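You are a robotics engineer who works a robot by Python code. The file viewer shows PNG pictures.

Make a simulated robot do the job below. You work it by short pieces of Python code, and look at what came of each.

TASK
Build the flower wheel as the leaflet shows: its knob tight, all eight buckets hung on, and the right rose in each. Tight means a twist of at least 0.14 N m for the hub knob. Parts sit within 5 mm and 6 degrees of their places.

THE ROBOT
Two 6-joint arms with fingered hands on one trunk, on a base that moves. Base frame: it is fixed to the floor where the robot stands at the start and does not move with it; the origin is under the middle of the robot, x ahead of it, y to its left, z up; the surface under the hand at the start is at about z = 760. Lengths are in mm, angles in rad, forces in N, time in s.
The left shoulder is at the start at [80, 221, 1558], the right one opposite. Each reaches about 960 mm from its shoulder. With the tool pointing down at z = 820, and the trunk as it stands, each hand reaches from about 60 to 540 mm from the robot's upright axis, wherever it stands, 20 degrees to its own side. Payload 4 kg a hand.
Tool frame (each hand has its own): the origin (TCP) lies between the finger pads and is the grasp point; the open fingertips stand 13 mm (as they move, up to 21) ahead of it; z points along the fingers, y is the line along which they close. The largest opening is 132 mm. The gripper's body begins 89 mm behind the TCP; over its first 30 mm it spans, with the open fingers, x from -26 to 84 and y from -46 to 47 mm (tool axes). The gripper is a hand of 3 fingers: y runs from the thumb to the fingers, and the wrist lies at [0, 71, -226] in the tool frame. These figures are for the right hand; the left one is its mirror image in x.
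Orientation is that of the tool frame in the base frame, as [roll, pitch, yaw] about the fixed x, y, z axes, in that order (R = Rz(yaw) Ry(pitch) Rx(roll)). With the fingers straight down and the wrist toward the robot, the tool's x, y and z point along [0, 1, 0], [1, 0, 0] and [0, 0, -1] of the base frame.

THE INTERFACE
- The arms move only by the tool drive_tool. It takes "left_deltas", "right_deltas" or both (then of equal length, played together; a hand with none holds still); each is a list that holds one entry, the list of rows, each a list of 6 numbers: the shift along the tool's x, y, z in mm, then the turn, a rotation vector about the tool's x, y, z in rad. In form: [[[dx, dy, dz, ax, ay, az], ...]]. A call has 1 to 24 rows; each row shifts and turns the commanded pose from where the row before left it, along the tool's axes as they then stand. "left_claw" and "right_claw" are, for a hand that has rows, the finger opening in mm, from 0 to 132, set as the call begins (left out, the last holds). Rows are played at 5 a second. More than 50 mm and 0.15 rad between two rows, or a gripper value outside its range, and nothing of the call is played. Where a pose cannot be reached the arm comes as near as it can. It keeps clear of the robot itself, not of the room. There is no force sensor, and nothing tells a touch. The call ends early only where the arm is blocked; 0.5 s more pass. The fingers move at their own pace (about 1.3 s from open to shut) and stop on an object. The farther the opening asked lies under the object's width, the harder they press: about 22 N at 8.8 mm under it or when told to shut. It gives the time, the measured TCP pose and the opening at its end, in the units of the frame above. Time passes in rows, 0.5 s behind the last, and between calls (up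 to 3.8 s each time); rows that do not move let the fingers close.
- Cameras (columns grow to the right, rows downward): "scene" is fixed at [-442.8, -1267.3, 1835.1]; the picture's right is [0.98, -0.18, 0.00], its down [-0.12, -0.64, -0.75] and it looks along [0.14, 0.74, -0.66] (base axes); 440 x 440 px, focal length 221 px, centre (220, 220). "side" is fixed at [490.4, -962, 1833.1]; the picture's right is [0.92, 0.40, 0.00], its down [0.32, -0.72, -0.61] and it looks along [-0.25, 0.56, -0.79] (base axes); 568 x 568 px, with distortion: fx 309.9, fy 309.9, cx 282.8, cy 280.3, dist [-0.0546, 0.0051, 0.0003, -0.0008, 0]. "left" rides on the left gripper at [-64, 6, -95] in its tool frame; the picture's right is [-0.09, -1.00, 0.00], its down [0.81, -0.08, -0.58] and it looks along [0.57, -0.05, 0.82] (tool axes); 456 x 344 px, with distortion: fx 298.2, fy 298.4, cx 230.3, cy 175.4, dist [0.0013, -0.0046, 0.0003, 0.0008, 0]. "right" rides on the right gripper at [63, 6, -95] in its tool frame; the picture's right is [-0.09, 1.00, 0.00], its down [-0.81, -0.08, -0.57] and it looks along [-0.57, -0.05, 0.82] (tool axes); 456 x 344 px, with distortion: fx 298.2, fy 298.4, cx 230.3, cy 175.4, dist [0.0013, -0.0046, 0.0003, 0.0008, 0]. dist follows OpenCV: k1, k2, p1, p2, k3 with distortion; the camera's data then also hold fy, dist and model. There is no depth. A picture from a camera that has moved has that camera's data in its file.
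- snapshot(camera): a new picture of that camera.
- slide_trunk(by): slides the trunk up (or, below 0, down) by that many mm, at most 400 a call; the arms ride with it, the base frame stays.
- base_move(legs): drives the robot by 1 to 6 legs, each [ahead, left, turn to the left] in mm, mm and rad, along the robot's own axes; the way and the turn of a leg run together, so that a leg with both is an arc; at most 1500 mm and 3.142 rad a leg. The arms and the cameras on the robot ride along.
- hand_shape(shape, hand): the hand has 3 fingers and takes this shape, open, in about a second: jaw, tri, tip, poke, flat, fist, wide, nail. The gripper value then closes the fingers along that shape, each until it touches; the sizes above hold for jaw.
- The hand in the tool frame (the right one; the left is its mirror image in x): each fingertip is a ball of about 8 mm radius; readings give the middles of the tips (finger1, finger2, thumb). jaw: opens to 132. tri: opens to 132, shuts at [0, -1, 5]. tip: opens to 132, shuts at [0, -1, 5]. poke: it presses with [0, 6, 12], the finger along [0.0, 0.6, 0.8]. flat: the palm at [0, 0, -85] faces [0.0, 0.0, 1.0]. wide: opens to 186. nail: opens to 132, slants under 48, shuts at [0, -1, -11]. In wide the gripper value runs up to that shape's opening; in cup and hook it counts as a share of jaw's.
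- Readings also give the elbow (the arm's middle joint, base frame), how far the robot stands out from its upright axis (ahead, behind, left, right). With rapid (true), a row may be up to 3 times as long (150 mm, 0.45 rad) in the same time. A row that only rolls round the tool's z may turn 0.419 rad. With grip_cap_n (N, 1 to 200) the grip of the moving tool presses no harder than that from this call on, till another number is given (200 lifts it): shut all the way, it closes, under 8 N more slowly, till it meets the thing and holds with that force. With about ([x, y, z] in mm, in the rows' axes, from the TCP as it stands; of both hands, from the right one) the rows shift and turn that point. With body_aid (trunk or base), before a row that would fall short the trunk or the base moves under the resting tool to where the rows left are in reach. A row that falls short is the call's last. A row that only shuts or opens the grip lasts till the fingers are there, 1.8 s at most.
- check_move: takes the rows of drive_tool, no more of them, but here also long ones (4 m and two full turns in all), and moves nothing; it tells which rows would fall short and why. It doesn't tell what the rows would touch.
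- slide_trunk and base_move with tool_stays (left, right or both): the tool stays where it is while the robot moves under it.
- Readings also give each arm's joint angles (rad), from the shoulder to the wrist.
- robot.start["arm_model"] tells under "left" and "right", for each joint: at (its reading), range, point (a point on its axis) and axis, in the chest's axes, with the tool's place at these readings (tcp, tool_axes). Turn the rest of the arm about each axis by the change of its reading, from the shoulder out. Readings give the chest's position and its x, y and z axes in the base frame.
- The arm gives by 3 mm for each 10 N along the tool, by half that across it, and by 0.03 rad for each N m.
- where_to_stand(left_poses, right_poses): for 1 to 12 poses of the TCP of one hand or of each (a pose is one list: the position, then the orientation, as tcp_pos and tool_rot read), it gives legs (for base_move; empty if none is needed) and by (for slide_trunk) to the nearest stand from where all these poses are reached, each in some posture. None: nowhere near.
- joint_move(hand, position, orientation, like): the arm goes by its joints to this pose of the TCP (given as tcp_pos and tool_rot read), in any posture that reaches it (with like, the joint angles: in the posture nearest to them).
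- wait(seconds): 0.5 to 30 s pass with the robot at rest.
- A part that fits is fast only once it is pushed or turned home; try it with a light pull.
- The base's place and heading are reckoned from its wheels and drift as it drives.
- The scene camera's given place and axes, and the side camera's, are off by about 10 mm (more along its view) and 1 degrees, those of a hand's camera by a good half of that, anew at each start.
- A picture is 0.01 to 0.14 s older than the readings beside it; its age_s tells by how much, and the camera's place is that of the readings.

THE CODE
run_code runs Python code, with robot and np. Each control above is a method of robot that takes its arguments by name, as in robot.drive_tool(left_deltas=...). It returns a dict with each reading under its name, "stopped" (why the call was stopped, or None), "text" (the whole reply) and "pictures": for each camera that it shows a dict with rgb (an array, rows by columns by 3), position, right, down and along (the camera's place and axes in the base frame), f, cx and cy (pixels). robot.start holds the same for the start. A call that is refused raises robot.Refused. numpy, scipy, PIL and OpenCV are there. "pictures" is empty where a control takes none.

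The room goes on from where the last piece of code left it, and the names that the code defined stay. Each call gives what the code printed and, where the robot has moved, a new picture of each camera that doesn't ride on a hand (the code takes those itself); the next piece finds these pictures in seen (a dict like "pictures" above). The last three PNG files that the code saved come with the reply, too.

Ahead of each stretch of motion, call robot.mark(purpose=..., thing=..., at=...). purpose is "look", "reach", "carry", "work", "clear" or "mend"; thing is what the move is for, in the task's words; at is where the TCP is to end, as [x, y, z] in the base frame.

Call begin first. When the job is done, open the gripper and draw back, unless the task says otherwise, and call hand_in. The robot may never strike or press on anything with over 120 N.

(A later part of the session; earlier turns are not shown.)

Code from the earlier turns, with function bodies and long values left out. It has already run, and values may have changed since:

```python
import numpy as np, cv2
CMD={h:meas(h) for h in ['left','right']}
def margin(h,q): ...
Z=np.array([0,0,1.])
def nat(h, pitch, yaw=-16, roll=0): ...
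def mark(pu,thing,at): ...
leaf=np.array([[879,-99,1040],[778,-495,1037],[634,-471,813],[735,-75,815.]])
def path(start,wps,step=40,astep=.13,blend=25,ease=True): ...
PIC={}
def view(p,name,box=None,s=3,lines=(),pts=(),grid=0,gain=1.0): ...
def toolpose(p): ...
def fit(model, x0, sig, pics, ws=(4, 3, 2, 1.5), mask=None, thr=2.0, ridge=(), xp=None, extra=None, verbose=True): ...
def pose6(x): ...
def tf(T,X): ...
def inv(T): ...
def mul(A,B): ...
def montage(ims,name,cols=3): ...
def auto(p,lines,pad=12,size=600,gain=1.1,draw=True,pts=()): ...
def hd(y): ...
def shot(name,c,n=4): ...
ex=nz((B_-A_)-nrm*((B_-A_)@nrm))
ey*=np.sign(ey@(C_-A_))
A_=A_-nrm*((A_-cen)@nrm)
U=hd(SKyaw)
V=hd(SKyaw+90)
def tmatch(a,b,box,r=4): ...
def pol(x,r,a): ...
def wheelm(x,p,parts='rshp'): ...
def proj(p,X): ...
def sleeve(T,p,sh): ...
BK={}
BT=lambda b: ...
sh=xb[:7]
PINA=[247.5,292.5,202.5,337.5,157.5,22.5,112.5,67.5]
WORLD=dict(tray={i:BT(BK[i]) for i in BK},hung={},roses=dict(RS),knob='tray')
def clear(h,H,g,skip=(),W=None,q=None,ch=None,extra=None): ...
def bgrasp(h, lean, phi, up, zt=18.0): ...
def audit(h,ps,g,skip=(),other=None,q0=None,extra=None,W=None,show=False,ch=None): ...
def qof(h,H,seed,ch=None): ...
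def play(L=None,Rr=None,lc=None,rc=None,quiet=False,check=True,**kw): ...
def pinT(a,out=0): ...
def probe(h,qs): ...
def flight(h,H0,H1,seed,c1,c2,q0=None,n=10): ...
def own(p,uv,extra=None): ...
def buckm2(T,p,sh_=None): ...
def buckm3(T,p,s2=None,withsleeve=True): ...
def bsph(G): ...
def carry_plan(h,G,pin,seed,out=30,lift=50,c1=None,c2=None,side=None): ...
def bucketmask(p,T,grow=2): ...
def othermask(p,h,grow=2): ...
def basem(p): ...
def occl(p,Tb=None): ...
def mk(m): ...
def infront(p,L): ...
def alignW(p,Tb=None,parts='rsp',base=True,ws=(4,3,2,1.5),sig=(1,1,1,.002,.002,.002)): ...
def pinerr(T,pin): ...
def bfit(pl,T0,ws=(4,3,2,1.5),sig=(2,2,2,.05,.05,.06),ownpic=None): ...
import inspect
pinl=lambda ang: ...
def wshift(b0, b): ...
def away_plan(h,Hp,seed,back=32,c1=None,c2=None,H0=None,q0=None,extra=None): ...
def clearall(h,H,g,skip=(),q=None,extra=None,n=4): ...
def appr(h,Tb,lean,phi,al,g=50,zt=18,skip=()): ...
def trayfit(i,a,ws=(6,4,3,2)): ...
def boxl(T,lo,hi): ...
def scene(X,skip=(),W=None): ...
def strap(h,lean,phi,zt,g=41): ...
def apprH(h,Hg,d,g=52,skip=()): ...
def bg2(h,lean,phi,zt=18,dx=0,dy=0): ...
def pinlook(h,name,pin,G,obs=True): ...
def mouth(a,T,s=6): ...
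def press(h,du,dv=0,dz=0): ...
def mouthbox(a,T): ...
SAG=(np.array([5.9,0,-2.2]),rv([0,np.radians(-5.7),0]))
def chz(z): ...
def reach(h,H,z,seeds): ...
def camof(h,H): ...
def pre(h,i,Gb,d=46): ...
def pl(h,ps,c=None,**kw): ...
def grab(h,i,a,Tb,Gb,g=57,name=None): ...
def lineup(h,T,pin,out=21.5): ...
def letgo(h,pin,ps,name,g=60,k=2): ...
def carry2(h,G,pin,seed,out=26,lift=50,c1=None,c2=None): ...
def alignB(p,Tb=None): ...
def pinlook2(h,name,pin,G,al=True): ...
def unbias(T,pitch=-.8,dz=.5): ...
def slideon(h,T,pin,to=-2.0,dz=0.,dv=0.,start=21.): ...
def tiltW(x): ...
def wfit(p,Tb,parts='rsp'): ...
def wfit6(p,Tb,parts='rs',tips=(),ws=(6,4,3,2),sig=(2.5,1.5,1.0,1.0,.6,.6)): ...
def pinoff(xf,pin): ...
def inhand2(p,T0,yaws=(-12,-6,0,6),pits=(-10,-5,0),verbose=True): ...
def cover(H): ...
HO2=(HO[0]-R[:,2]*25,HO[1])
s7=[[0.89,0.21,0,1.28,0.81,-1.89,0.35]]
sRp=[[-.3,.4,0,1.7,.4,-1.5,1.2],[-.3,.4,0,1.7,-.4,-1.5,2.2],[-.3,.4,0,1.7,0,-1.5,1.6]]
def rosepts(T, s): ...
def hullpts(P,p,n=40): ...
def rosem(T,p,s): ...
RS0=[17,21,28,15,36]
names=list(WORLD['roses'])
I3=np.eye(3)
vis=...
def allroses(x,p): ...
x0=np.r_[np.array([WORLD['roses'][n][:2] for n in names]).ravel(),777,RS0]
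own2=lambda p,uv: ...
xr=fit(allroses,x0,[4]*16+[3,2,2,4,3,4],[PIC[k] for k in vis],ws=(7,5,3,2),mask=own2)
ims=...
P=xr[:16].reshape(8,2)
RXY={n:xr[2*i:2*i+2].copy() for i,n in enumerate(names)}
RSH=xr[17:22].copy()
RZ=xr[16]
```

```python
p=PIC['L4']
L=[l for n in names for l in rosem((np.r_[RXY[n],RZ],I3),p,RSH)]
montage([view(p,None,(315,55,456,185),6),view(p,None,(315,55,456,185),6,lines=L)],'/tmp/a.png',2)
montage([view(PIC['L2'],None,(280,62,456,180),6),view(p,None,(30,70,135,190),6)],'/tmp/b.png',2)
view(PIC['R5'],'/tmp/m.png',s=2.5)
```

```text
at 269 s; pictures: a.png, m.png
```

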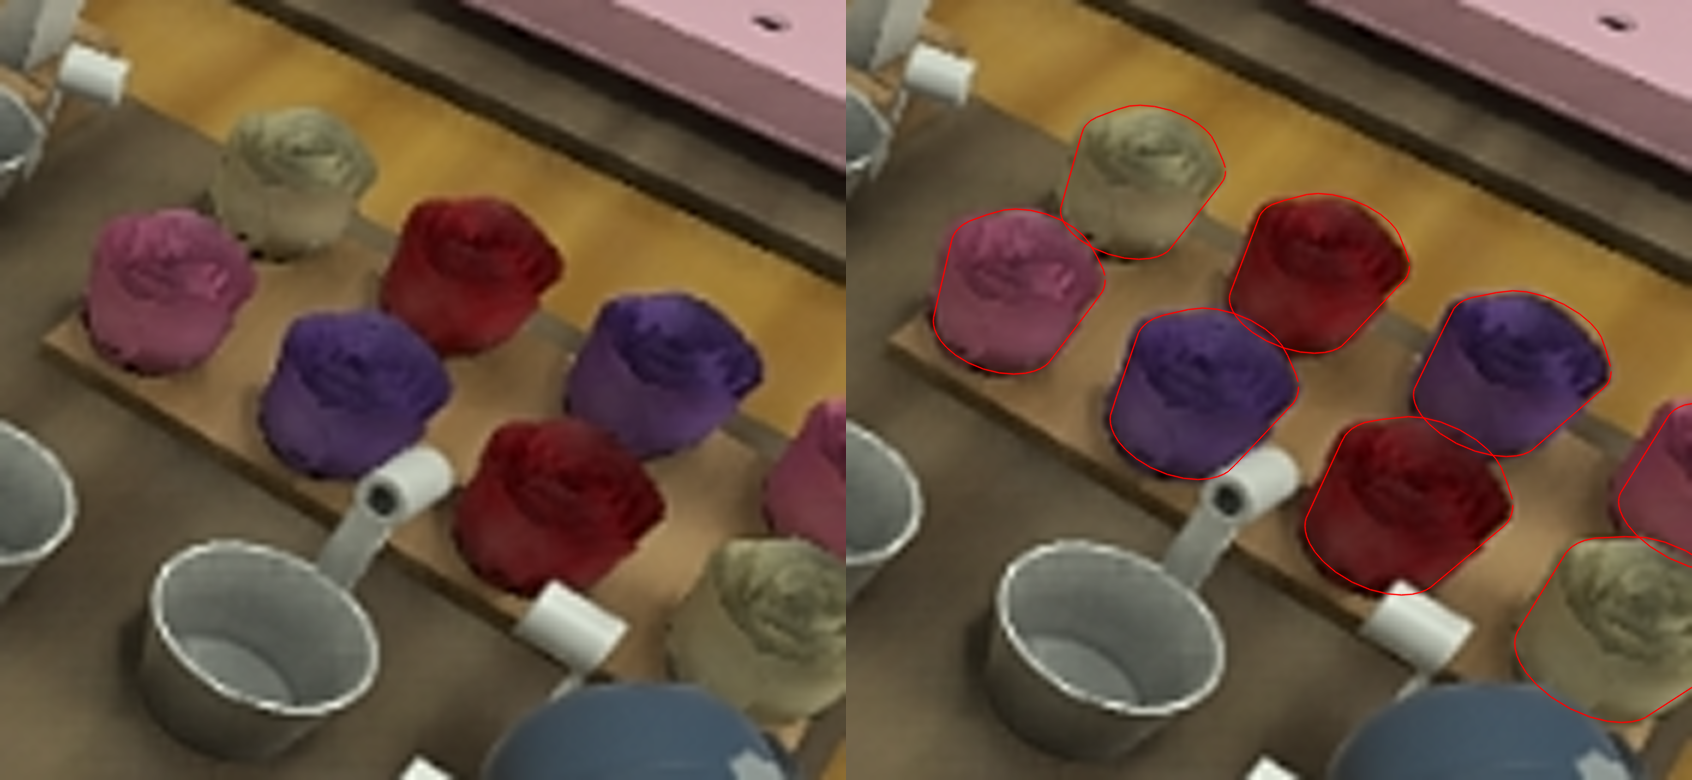

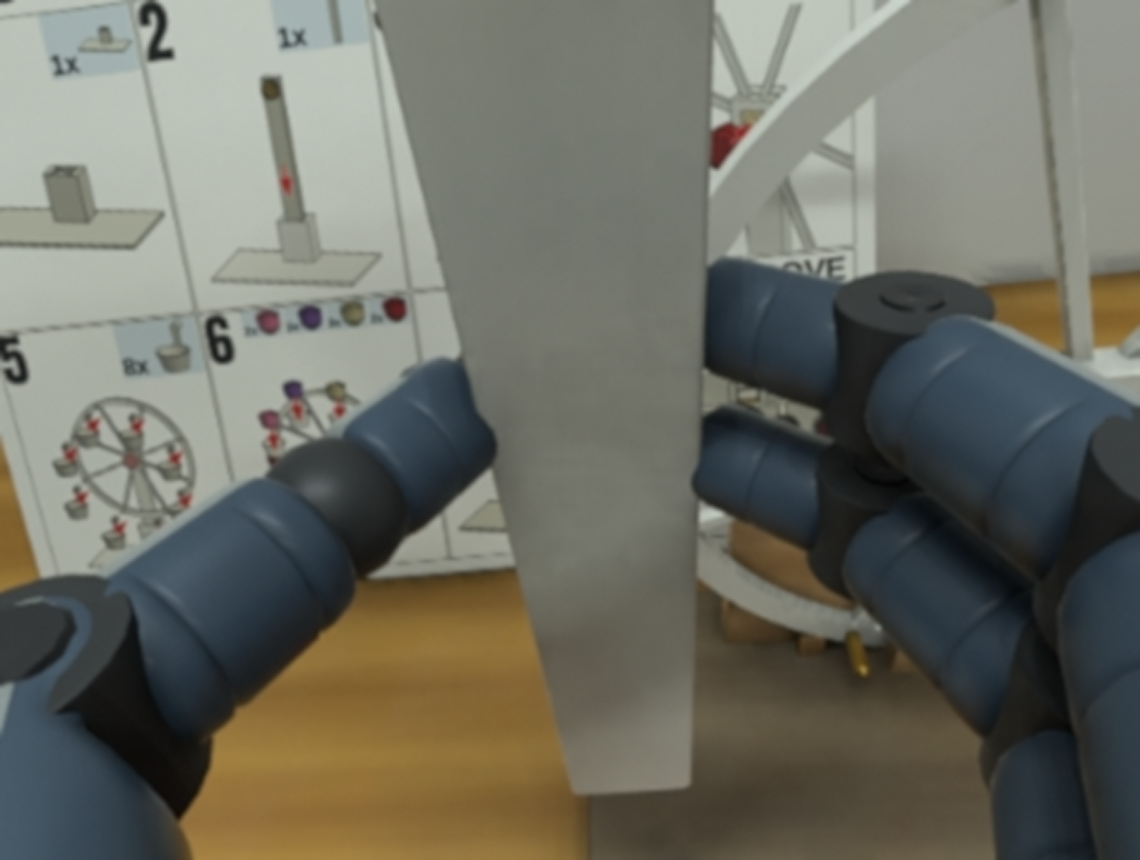

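View /tmp/b.png

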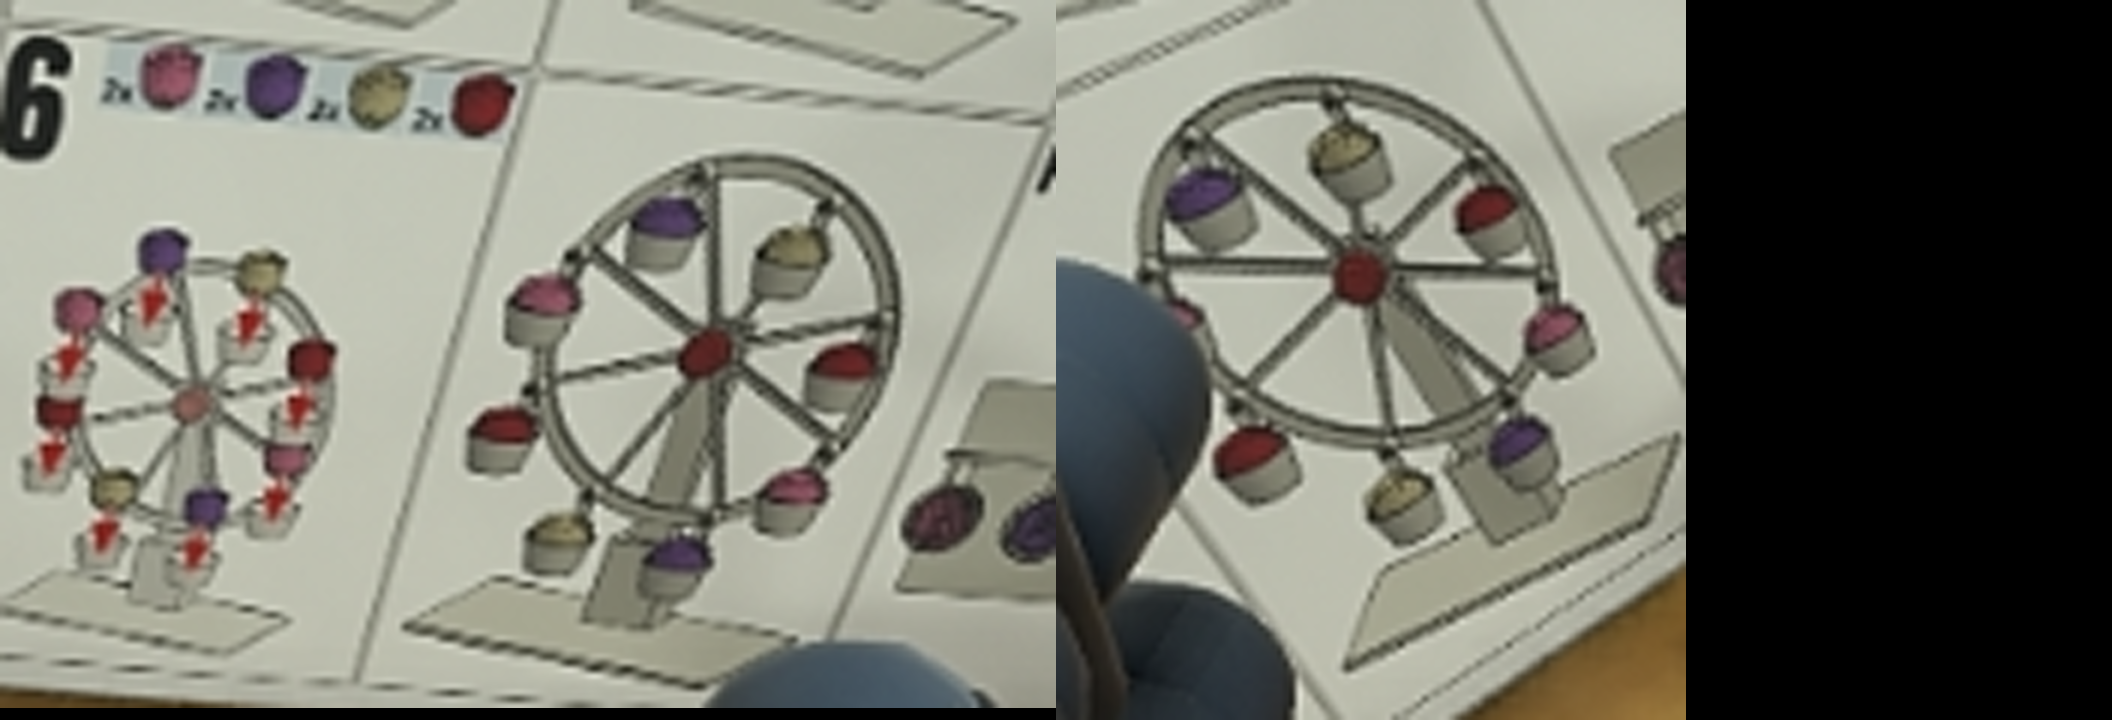

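```python
RB=773.   # board top
def rgrasp(lean,phi,zt):  # tool pose in the rose frame (origin at its bottom); zt: height of the thumb tip
    R=nat('right',90-lean,phi); return np.array([0,0,zt])-R[:,2]*4.5-R[:,1]*1.0,R
sR=[[.9,.2,0,1.3,.8,-1.3,1.0],[.9,.2,0,1.3,.3,-1.2,1.6]]
for lean in (20,34):
  for yaw in (-17,-40):
    for z in (1400,1440):
        row=[]
        for n in names:
            H=mul((np.r_[RXY[n],RB],I3),rgrasp(lean,yaw,25)); H2=(H[0]+Z*45,H[1])
            q=reach('right',H,z,sR); q2=reach('right',H2,z,sR)
            row.append('--' if q is None or q2 is None else '%.2f/%.2f'%(min(margin('right',q),margin('right',q2)),q2[1]))
        print(lean,yaw,z,' '.join(row), None if q is None else q.round(2))
W0=dict(WORLD); 
for pin in (67.5,112.5): WORLD['hung'][pin]=mul(pinT(pin),SAG)
for pin in PINA:
    for lean in (15,20,27,34):
        row=[]
        for phi in (-25,-10,0,10,25):
            zt=30-12*np.sin(np.radians(lean)); low=zt-12*np.sin(np.radians(lean))
            Tr=mul(mul(pinT(pin),SAG),(np.array([0,0,29.1+9-low]),I3)); H=mul(Tr,rgrasp(lean,phi,zt))
            c=min((clearall('right',(H[0]+Z*dz,H[1]),52,skip=['h%g'%pin],n=1)[0] for dz in (0,16)),key=lambda c:c[1]); q=reach('right',(H[0]-U*40+Z*16,H[1]),1400,sRp)
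            row.append('%5.1f %-6s %s'%(c[1],c[0],'  --' if q is None else '%.2f'%margin('right',q)))
        print('%5.1f'%pin,lean,' | '.join(row))
for pin in (67.5,112.5): WORLD['hung'].pop(pin)
```

```text
20 -17 1400 0.14/0.29 0.05/0.18 -- -- 0.12/0.44 0.02/0.33 -- -- None
20 -17 1440 0.22/0.30 0.14/0.18 0.06/0.07 -- 0.21/0.46 0.11/0.33 0.02/0.23 -- [ 1.36  0.16  0.    1.34  0.62 -1.97  0.48]
20 -40 1400 0.41/0.18 0.33/0.07 0.25/-0.04 0.17/-0.13 0.37/0.32 0.28/0.21 0.19/0.12 0.09/0.03 [ 1.37  0.03  0.    1.62  0.76 -1.82  0.9 ]
20 -40 1440 0.50/0.18 0.42/0.07 0.34/-0.04 0.25/-0.13 0.45/0.33 0.36/0.21 0.27/0.11 0.18/0.03 [ 1.37  0.04  0.    1.49  0.74 -1.73  0.82]
34 -17 1400 0.25/0.19 0.16/0.08 0.07/-0.01 -- 0.21/0.34 0.11/0.24 0.01/0.15 -- [ 1.47  0.09  0.    1.47  0.79 -2.    0.36]
34 -17 1440 0.33/0.19 0.24/0.08 0.14/-0.01 0.04/-0.09 0.29/0.36 0.19/0.25 0.09/0.16 -- [ 1.47  0.11  0.    1.33  0.75 -1.92  0.26]
34 -40 1400 0.59/0.05 0.51/-0.06 0.42/-0.16 0.31/-0.24 0.52/0.19 0.43/0.09 0.33/0.00 0.22/-0.07 [ 1.45 -0.07  0.    1.65  0.88 -1.71  0.66]
34 -40 1440 0.67/0.06 0.59/-0.06 0.49/-0.16 0.38/-0.24 0.59/0.20 0.50/0.09 0.40/0.01 0.29/-0.07 [ 1.45 -0.05  0.    1.51  0.87 -1.63  0.57]
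247.5 15 -16.1 h202.5 0.15 | -14.9 h202.5 0.52 |  -9.7 h202.5 0.75 |  -4.6 wheel  0.91 | -24.3 h67.5  0.76
247.5 20 -18.0 h202.5 0.11 | -14.0 h202.5 0.50 |  -7.8 h202.5 0.75 |   0.4 h202.5 0.98 | -10.1 h67.5  0.83
247.5 27 -19.1 h202.5 0.04 | -12.1 h202.5 0.45 |  -4.4 h202.5 0.74 |   3.7 h202.5 1.01 |   9.2 wheel  0.94
247.5 34 -18.6 h202.5   -- |  -9.6 h202.5 0.39 |  -1.6 h202.5 0.70 |   5.4 h202.5 1.02 |  10.2 wheel  1.04
292.5 15   0.0 h337.5 0.31 | -10.0 h337.5 0.67 | -13.8 h337.5 0.87 | -14.8 h337.5 0.78 | -16.7 h337.5 0.62
292.5 20   3.1 h337.5 0.28 |  -7.6 h337.5 0.66 | -11.2 h337.5 0.87 | -15.0 h337.5 0.86 | -16.2 h337.5 0.69
292.5 27   5.6 h337.5 0.22 |  -3.9 h337.5 0.63 | -10.2 h337.5 0.84 | -13.7 h337.5 0.84 | -17.1 h337.5 0.81
292.5 34   8.0 h337.5 0.15 |  -1.2 h337.5 0.59 |  -7.4 h337.5 0.84 | -10.9 h337.5 0.82 | -17.8 h337.5 0.82
202.5 15 -11.2 h157.5 0.08 | -17.6 h157.5 0.42 | -17.5 h157.5 0.64 | -16.1 h157.5 0.84 | -17.5 h157.5 0.71
202.5 20  -6.9 h157.5 0.06 |  -9.4 h157.5 0.41 |  -9.0 h157.5 0.64 |  -8.6 h157.5 0.86 | -11.4 h157.5 0.77
202.5 27   5.0 h157.5 0.02 |   5.0 h157.5 0.39 |   5.4 h157.5 0.64 |   5.3 h157.5 0.88 |   2.3 h157.5 0.86
202.5 34  18.6 h157.5   -- |  19.5 h157.5 0.35 |  18.2 h157.5 0.62 |  16.8 h157.5 0.89 |   9.7 wheel  0.97
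337.5 15 -12.5 h22.5  0.44 | -19.2 h22.5  0.60 | -18.8 h22.5  0.61 | -17.4 h22.5  0.52 | -18.6 h22.5  0.36
337.5 20  -9.5 h22.5  0.43 | -12.1 h22.5  0.58 | -11.6 h22.5  0.58 | -11.1 h22.5  0.59 | -14.0 h22.5  0.43
337.5 27   2.2 h22.5  0.41 |   2.2 h22.5  0.56 |   2.7 h22.5  0.54 |   2.6 h22.5  0.54 |  -0.5 h22.5  0.55
337.5 34  15.9 h22.5  0.38 |  16.8 h22.5  0.55 |  17.3 h22.5  0.53 |  17.0 h22.5  0.52 |  13.9 h22.5  0.54
157.5 15   1.5 h112.5 0.13 |  -8.4 h112.5 0.41 | -12.3 h112.5 0.60 | -13.3 h112.5 0.61 | -15.2 h112.5 0.50
157.5 20   4.6 h112.5 0.14 |  -6.1 h112.5 0.43 | -11.2 h112.5 0.61 | -13.5 h112.5 0.66 | -18.1 h112.5 0.55
157.5 27   7.1 h112.5 0.14 |  -2.4 h112.5 0.44 |  -8.9 h112.5 0.64 | -12.1 h112.5 0.74 | -15.8 h112.5 0.63
157.5 34   9.5 h112.5 0.13 |   0.3 h112.5 0.44 |  -6.0 h112.5 0.65 | -11.9 h112.5 0.83 | -16.2 h112.5 0.73
 22.5 15 -15.9 h67.5  0.42 | -13.6 h67.5  0.42 |  -8.4 h67.5  0.35 |  -0.9 h67.5  0.27 |  12.3 h67.5  0.14
 22.5 20 -17.4 h67.5  0.44 | -12.5 h67.5  0.41 |  -6.0 h67.5  0.41 |   2.4 h67.5  0.34 |  14.1 wheel  0.20
 22.5 27 -17.9 h67.5  0.43 | -10.6 h67.5  0.38 |  -2.4 h67.5  0.37 |   5.4 h67.5  0.37 |  15.3 wheel  0.31
 22.5 34 -17.5 h67.5  0.43 |  -7.7 h67.5  0.36 |   0.2 h67.5  0.34 |   7.2 h67.5  0.33 |  15.5 wheel  0.35
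112.5 15  17.3 wheel  0.23 |  26.0 wheel  0.43 |  20.7 wheel  0.39 |  15.2 wheel  0.34 |   7.9 wheel  0.24
112.5 20  17.4 wheel  0.26 |  26.1 wheel  0.47 |  21.2 wheel  0.44 |  15.7 wheel  0.39 |   8.4 wheel  0.29
112.5 27  17.5 wheel  0.29 |  26.2 wheel  0.53 |  22.1 wheel  0.51 |  16.5 wheel  0.47 |   9.2 wheel  0.37
112.5 34  17.6 wheel  0.31 |  26.3 wheel  0.57 |  23.1 wheel  0.60 |  17.5 wheel  0.56 |  10.1 wheel  0.46
 67.5 15  17.3 wheel  0.33 |  26.1 wheel  0.30 |  20.8 wheel  0.25 |  15.3 wheel  0.19 |   8.0 wheel  0.08
 67.5 20  17.4 wheel  0.37 |  26.1 wheel  0.35 |  21.3 wheel  0.30 |  15.8 wheel  0.25 |   8.5 wheel  0.14
 67.5 27  17.5 wheel  0.41 |  26.2 wheel  0.43 |  22.3 wheel  0.39 |  16.7 wheel  0.34 |   9.2 wheel  0.23
 67.5 34  17.6 wheel  0.44 |  26.3 wheel  0.43 |  23.6 wheel  0.40 |  18.0 wheel  0.38 |  10.3 wheel  0.33
at 269 s; pictures: none, as the robot has not moved
```

```python
GR={7:bgrasp('right',37,-42,1,18.0),6:bgrasp('right',35,27,1,17.8)}
Hp=pre('right',7,GR[7],44); print(qof('right',Hp,s7[0]),[ (lambda q:None if q is None else round(margin('right',q),2))(reach('right',mul(pinT(67.5,o),GR[7]),1400,sRp)) for o in (60,28,0)],clearall('right',mul(pinT(67.5,-3),GR[7]),58,n=2))
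psL=away_plan('left',HO2,[0.617,0.168,0,1.564,1.976,-1.443,1.446],c1=-U*40+V*50+Z*10,c2=-U*20-V*10)
psR=path(CMD['right'],flight('right',CMD['right'],Hp,s7[0],V*80,Z*80-V*30),step=38,astep=.142,blend=0)
Q=audit('left',psL,60,show=False); Q=audit('right',psR,60,other=psL)
print([ (round(c[0]),c[1]) for c in [clear('left',H,132) for H in psL]])
ah,T=letgo('left',157.5,psL,'Lb4x')
view(ah,'/tmp/m.png',s=2,lines=buckm3(T,ah)+[(l,(0,255,0)) for l in infront(ah,basem(ah))])
```

```text
[ 0.944  0.092  0.     1.54   0.888 -1.921  0.504] [np.float64(0.14), np.float64(0.16), np.float64(0.18)] [('wheel', 8.7, [0.0, -37.0, 4.0]), ('h22.5', 51.9, [12.0, 37.0, 4.0])]
left n 12 ikerr 0.000 margin 0.09 step 0.11 clear 8 h157.5 @0 hands 906 elbow 182 q [ 0.62  0.17  1.56  1.98 -1.44  1.45]
right n 13 ikerr 0.000 margin 0.09 step 0.14 clear 24 b7 @12 hands 645 elbow 145 q [ 0.94  0.09  1.54  0.89 -1.92  0.5 ]
[(39, 'h157.5'), (44, 'h157.5'), (43, 'h157.5'), (49, 'h157.5'), (60, 'h157.5'), (74, 'h157.5'), (89, 'h157.5'), (105, 'h157.5'), (120, 'h157.5'), (133, 'h157.5'), (143, 'h157.5'), (140, 'h157.5')]
left t 271.0 pos [ 629.5  183.1 1036.8] err [-2.007  3.678  2.659] rot err [ 0.    -0.006 -0.002] gap 59.8 q [ 0.171  0.363  0.     1.812  0.998 -1.932  1.323]
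Lb4x cam-tool minus cmd [-3.1  1.3  3.1] [ 1.4 -5.1 -0.3]
hung (array([-2.71,  0.29,  2.07]), array([-0. , -6.2, -0.1]))
at 271 s; pictures: scene, side, m.png
```

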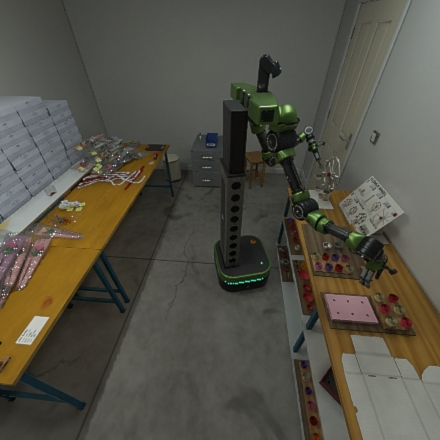

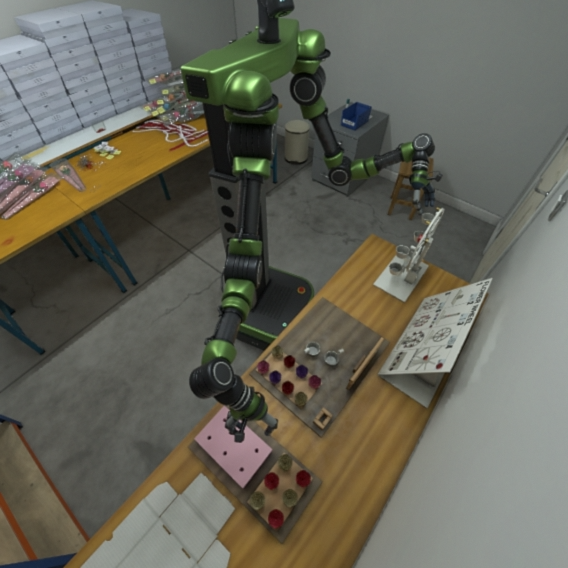

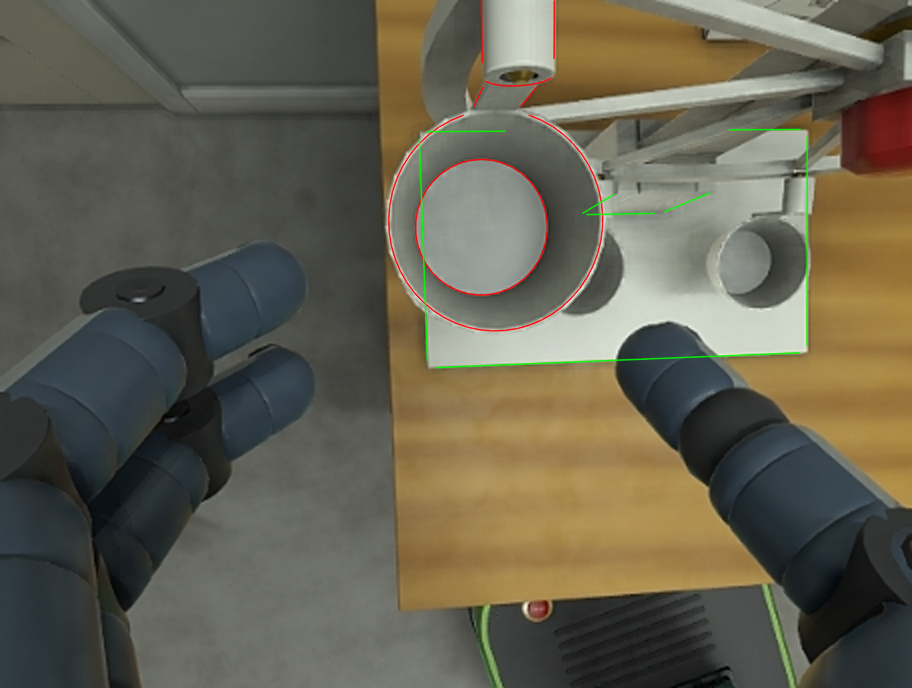

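```python
mark('reach','bucket',Hp[0])
play(L=psL[2:],Rr=psR+[Hp],lc=132,rc=57)
a=shot('Rb7','right'); Tb=trayfit(7,a); print(clearall('right',mul(Tb,GR[7]),57,n=4))
b=shot('Lo2','left'); alignW(b,None,parts='',base=True)
montage([view(a,None,s=2,lines=buckm2(Tb,a)+buckm2(BT(BK[6]),a)),view(b,None,s=2)],'/tmp/m.png',2)
```

```text
left t 274.9 pos [ 607.2  308.7 1063.2] err [-1.289  0.546  1.247] rot err [-0.001 -0.005  0.002] gap 131.5 q [ 0.62   0.161  0.     1.581  1.981 -1.443  1.45 ]
right t 274.9 pos [ 452.9 -479.   830.9] err [-1.116 -0.968 -0.949] rot err [-0.001 -0.003 -0.002] gap 57.4 q [ 0.953  0.089  0.     1.543  0.89  -1.925  0.499]
Rb7 cam-tool minus cmd [-1.9  0.1 -1.2] [-0.7 -2.7 -0.1]
fit [ 474.82  -475.385   45.19   768.743] 
 sd [0.073 0.06  0.539 0.213] [('Rb7', 54, 0.13)]
[('b7', 0.5, [12.0, 36.0, 4.0]), ('table', 4.5, [-12.0, 36.0, 4.0]), ('b6', 22.2, [-12.0, 39.0, -75.0]), ('pink1', 24.4, [-12.0, 49.0, -35.0])]
Lo2 cam-tool minus cmd [-3.7 -2.4  1.3] [-0.6 -5.5  3.1]
 align Lo2 [0.49 0.69 0.19] [-0.4 -0.   1. ] sd [0.69 0.55 0.72] n 78
at 275 s; pictures: scene, side, m.png
```

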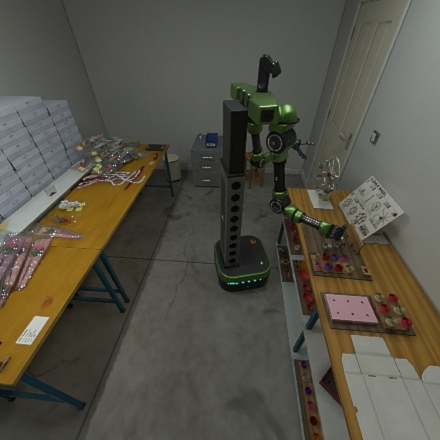

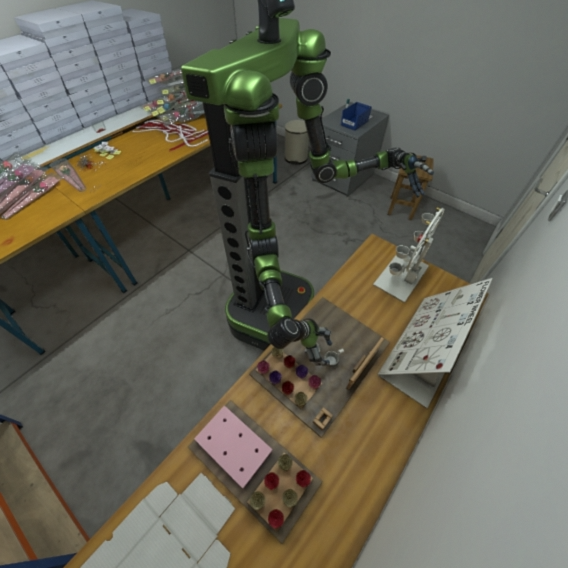

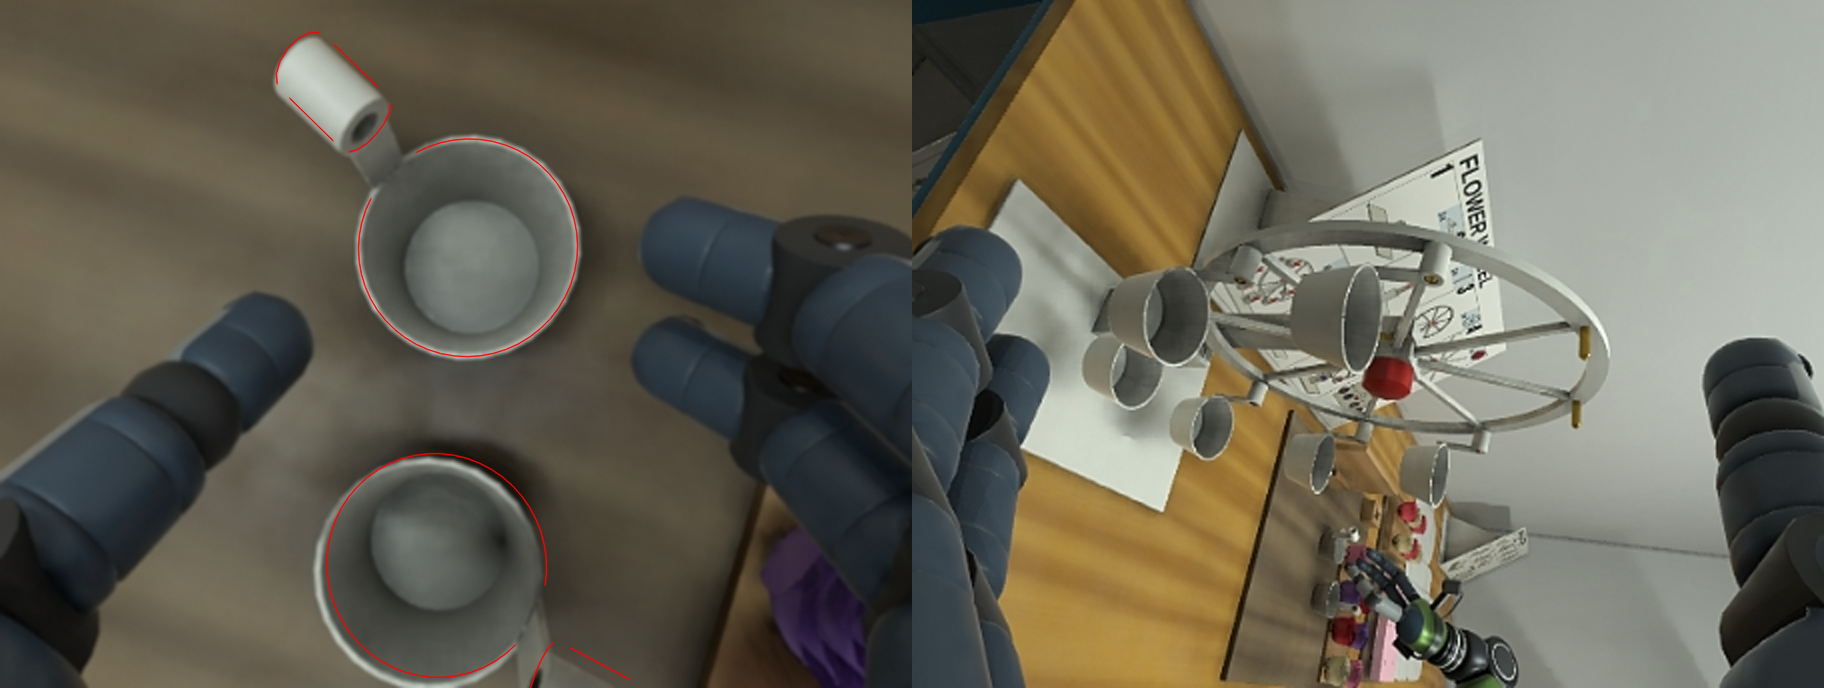

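```python
BK[7]=(474.8,-475.4,47.0); Tb=trayfit(7,a,(3,2,1.5)); GR[7]=bgrasp('right',37,-42,1,17.5)
a,T,G=grab('right',7,a,Tb,GR[7],g=57)
if (fit.data[0][2]>0).sum()<80:
    T=inhand2(a,T); G=mul(inv(toolpose(a)),T); view(a,'/tmp/a.png',s=2,lines=buckm3(T,a))
q67=reach('right',mul(pinT(67.5,28),inv(G)),1400,sRp); print(q67)
ps,Hs=carry2('right',G,67.5,q67,out=28,lift=40,c1=Z*80+V*40+U*10,c2=-U*50-V*90-Z*10)
Q=audit('right',ps,41,extra=bsph(G),show=True)
```

```text
fit [ 474.815 -475.429   46.619  768.368] 
 sd [0.075 0.064 0.159 0.189] [('Rb7', 69, 0.15)]
right t 278.1 pos [ 471.5 -476.3  790.8] err [-2.429 -1.923  0.116] rot err [-0.002 -0.006 -0.007] gap 40.3 q [ 0.909  0.126  0.     1.381  0.869 -1.81   0.426]
Rb7g cam-tool minus cmd [-1.3 -2.3  0. ] [ 0.1 -1.7 -5.6]
fit [ 0.176 -2.394  0.076 -0.009 -0.025  0.027] 
 sd [0.044 0.062 0.094 0.003 0.002 0.005] [('Rb7g', 112, 0.18)]
[ 475.469 -477.572  769.952   48.151   -0.54    -1.448] [ 474.815 -475.429  768.368   46.619    0.       0.   ]
[ -10.306    1.157   18.226  -49.52  -150.301   -7.704] [ -10.532    1.4     18.476  -48.428 -149.628   -8.402]
[-0.681  0.44   0.     1.8   -0.563 -1.519  2.866]
0 [ 474. -474.  812.] [ 0.9   0.13  1.43  0.88 -1.85  0.48] 23 table 672 170
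1 [ 476. -470.  838.] [ 0.86  0.11  1.56  0.85 -1.88  0.59] 43 b6 666 161
2 [ 479. -454.  857.] [ 0.76  0.07  1.72  0.74 -1.85  0.76] 59 b6 655 145
3 [ 482. -427.  878.] [ 0.64  0.02  1.86  0.63 -1.83  0.93] 81 b6 646 127
4 [ 484. -398.  898.] [ 0.51 -0.01  1.97  0.54 -1.81  1.09] 94 rack 628 113
5 [ 486. -368.  916.] [ 0.39 -0.04  2.06  0.45 -1.79  1.22] 109 rack 586 103
6 [ 487. -337.  933.] [ 0.27 -0.06  2.12  0.37 -1.77  1.35] 123 rack 547 97
7 [ 489. -306.  949.] [ 0.15 -0.06  2.17  0.29 -1.76  1.47] 139 rack 510 93
8 [ 492. -275.  966.] [ 0.03 -0.06  2.21  0.22 -1.74  1.59] 138 h22.5 475 93
9 [ 493. -243.  980.] [-0.09 -0.05  2.24  0.15 -1.73  1.7 ] 114 h22.5 442 94
10 [ 495. -210.  993.] [-0.2  -0.03  2.25  0.07 -1.71  1.82] 89 h22.5 409 96
11 [ 498. -178. 1008.] [-0.3  -0.    2.26 -0.   -1.7   1.94] 68 h22.5 378 99
12 [ 502. -146. 1022.] [-0.4   0.04  2.25 -0.08 -1.68  2.06] 52 h22.5 347 101
13 [ 506. -113. 1035.] [-0.49  0.09  2.22 -0.16 -1.66  2.18] 42 h22.5 315 104
14 [ 512.  -81. 1047.] [-0.57  0.14  2.18 -0.24 -1.65  2.32] 38 h22.5 282 107
15 [ 520.  -48. 1058.] [-0.63  0.21  2.12 -0.33 -1.63  2.46] 47 h22.5 250 111
16 [ 530.  -18. 1068.] [-0.69  0.29  2.03 -0.43 -1.61  2.62] 56 h22.5 219 116
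17 [ 541.    3. 1074.] [-0.72  0.35  1.94 -0.53 -1.59  2.77] 47 wheel 195 122
18 [ 558.   15. 1076.] [-0.72  0.41  1.86 -0.59 -1.56  2.88] 33 wheel 179 132
19 [ 571.   11. 1076.] [-0.7   0.43  1.83 -0.57 -1.54  2.87] 20 wheel 176 138
20 [ 575.   10. 1076.] [-0.69  0.43  1.82 -0.57 -1.53  2.87] 16 wheel 175 140
21 [ 578.    9. 1076.] [-0.69  0.44  1.81 -0.57 -1.53  2.87] 13 wheel 175 142
22 [ 580.    9. 1076.] [-0.68  0.44  1.81 -0.56 -1.53  2.87] 10 wheel 175 143
23 [ 582.    8. 1076.] [-0.68  0.44  1.8  -0.56 -1.52  2.86] 9 wheel 175 144
right n 24 ikerr 0.000 margin 0.13 step 0.17 clear 9 wheel @23 hands 175 elbow 93 q [-0.68  0.44  1.8  -0.56 -1.52  2.86]
at 278 s; pictures: scene, side, a.png
```

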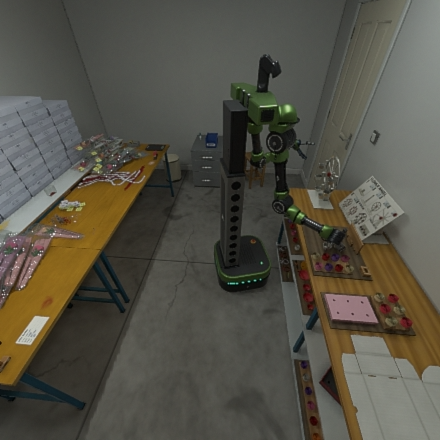

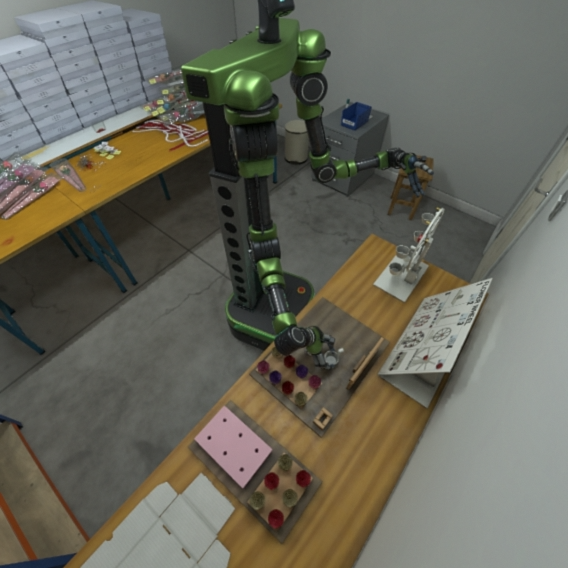

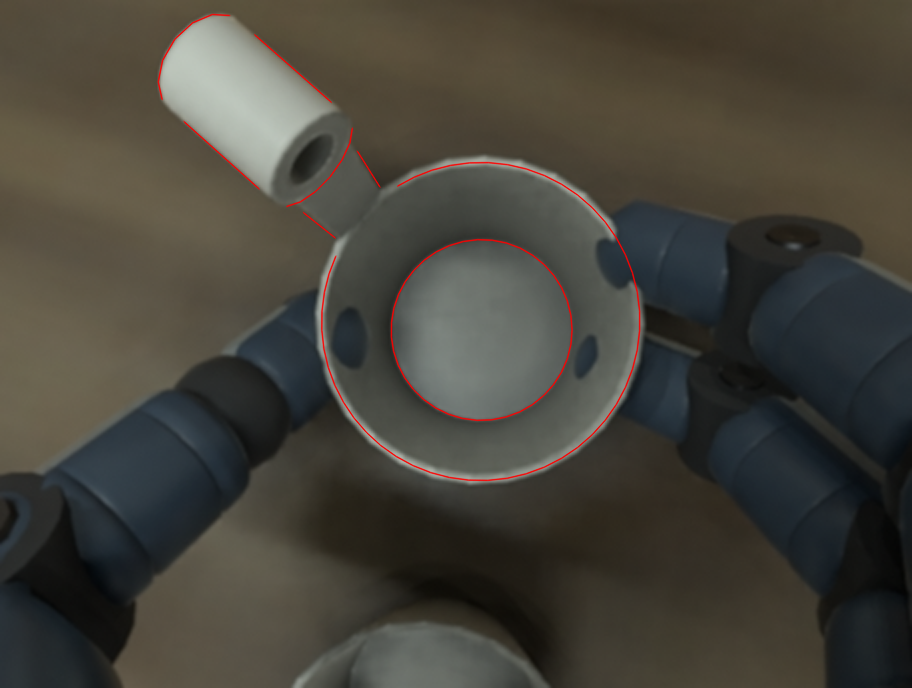

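```python
mark('carry','bucket',Hs[0]); pl('right',ps)
def toplook(name,pin,G):
    a,T,G=pinlook2('right',name,pin,G,al=False)
    xf=wfit6(a,T); print('pin by own cam',pinoff(xf,pin)); Tw=pose6(xf[:6])
    b=shot('L'+name,'left'); xb=wfit6(b,T,parts='rsp',ws=(4,3,2,1.5)); print('pin by observer',pinoff(xb,pin))
    Tb_=bfit([b,a],T,ownpic=a); print('both',pinerr(Tb_,pin))
    pn=lambda xf:[(np.array([tf(pose6(xf[:6]),pol(-3,129.9,pin)),tf(pose6(xf[:6]),pol(-21,129.9,pin))]),(0,255,0))]
    montage([view(a,None,s=1.9,lines=buckm3(T,a)+pn(xf)+[(l,(0,255,0)) for l in infront(a,wheelm(xf,a,'rsp'))]),auto(b,sleeve(T,b,sh)+pn(xb),pad=12,size=640)],'/tmp/m.png',2)
    return a,b,T,G,xf,xb
a,b,T,G,xf,xb=toplook('b7p',67.5,G)
```

```text
right t 284.0 pos [ 580.9    7.2 1075.9] err [-0.781 -1.162  0.399] rot err [ 0.003 -0.003 -0.001] gap 40.0 q [-0.686  0.433  0.     1.824 -0.569 -1.529  2.866]
Rb7p cam-tool minus cmd [ 0.2 -1.4  1.8] [ 2.5 -4.6 -0.1]
fit [ 0.333 -0.525  0.317 -0.026 -0.023  0.013] 
 sd [0.054 0.054 0.106 0.003 0.003 0.005] [('Rb7p', 111, 0.25)]
raw (array([-27.89,  -0.42,   3.06]), array([-1.3, -1.5,  0.7]))
by readings (array([-28.9 ,  -0.49,   1.64]), array([-1.2, -1.5,  0.7]))
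aligned (array([-27.89,  -0.42,   3.06]), array([-1.3, -1.5,  0.7]))
fit [ 0.27   0.53   0.373  0.035 -0.49  -0.548] 
 sd [0.298 0.191 0.717 0.126 0.142 0.154] [('Rb7p', 55, 0.24)]
pin by own cam [-0.85  1.55  0.67]
Lb7p cam-tool minus cmd [-2.3 -1.1  1.6] [-0.1 -3.9  1.3]
fit [-0.377 -0.574  0.147  0.02   0.062 -0.518] 
 sd [0.239 0.457 0.12  0.076 0.118 0.077] [('Lb7p', 243, 0.17)]
pin by observer [-1.44 -0.71 -0.02]
both (array([-27.8 ,  -0.42,   2.94]), array([-1.3, -1.4,  0.7]))
at 284 s; pictures: scene, side, m.png
```

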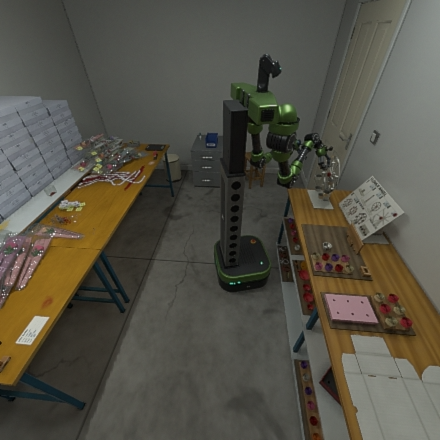

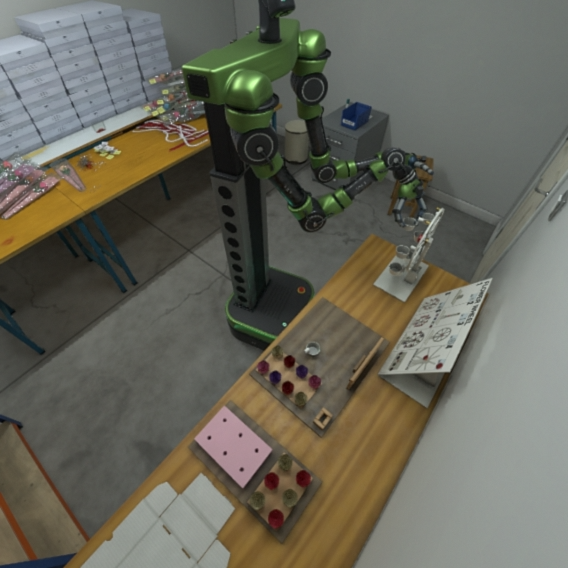

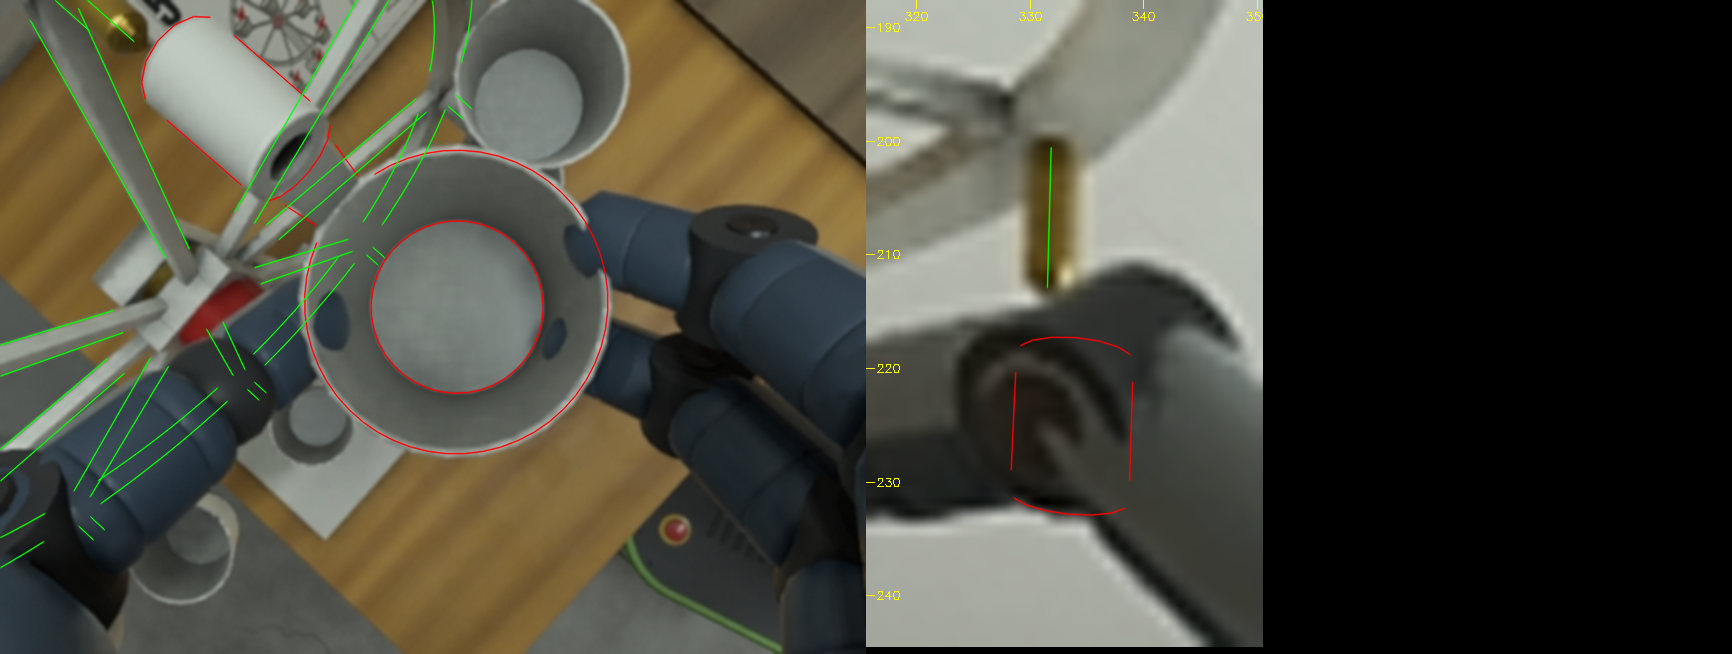

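```python
b0=b
slideon('right',unbias(T),67.5,-1.5,dv=1.3,dz=.5,start=24)
a,T,G=pinlook2('right','b7q',67.5,G,al=False)
b=shot('Lb7q','left'); xb2=wfit6(b,T,parts='rsp',ws=(4,3,2,1.5)); print('pin by observer',pinoff(xb2,67.5))
print('base',tmatch(b0,b,[38,85,65,115]),'top',tmatch(b0,b,[330,160,352,185]))
montage([view(a,None,(50,0,210,130),s=5),view(b,None,s=1.9)],'/tmp/m.png',2)
```

```text
right t 286.4 pos [ 609.5    2.8 1073.8] err [-0.901 -0.742 -0.181] rot err [-0.003 -0.004  0.001] gap 40.0 q [-0.635  0.476  0.     1.754 -0.529 -1.489  2.868]
Rb7q cam-tool minus cmd [-0.9 -2.3 -0.1] [-3.6 -3.   1.6]
fit [-0.024  0.052  0.196 -0.019 -0.029  0.002] 
 sd [0.056 0.052 0.102 0.003 0.003 0.005] [('Rb7q', 109, 0.23)]
raw (array([-0.45,  1.34,  0.52]), array([-1.5, -2.5,  0.2]))
by readings (array([-0.92,  2.71,  0.44]), array([-1.4, -2.5,  0.1]))
aligned (array([-0.45,  1.34,  0.52]), array([-1.5, -2.5,  0.2]))
Lb7q cam-tool minus cmd [-2.4 -1.1  1.5] [-0.  -3.8  1.4]
fit [1.113 0.203 0.171 0.478 0.312 0.519] 
 sd [0.269 0.483 0.156 0.08  0.136 0.088] [('Lb7q', 207, 0.18)]
pin by observer [ 2.62 -0.54  0.  ]
base [-0.046 -0.134  0.991] top [ 0.362 -3.288  0.931]
at 286 s; pictures: scene, side, m.png
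```

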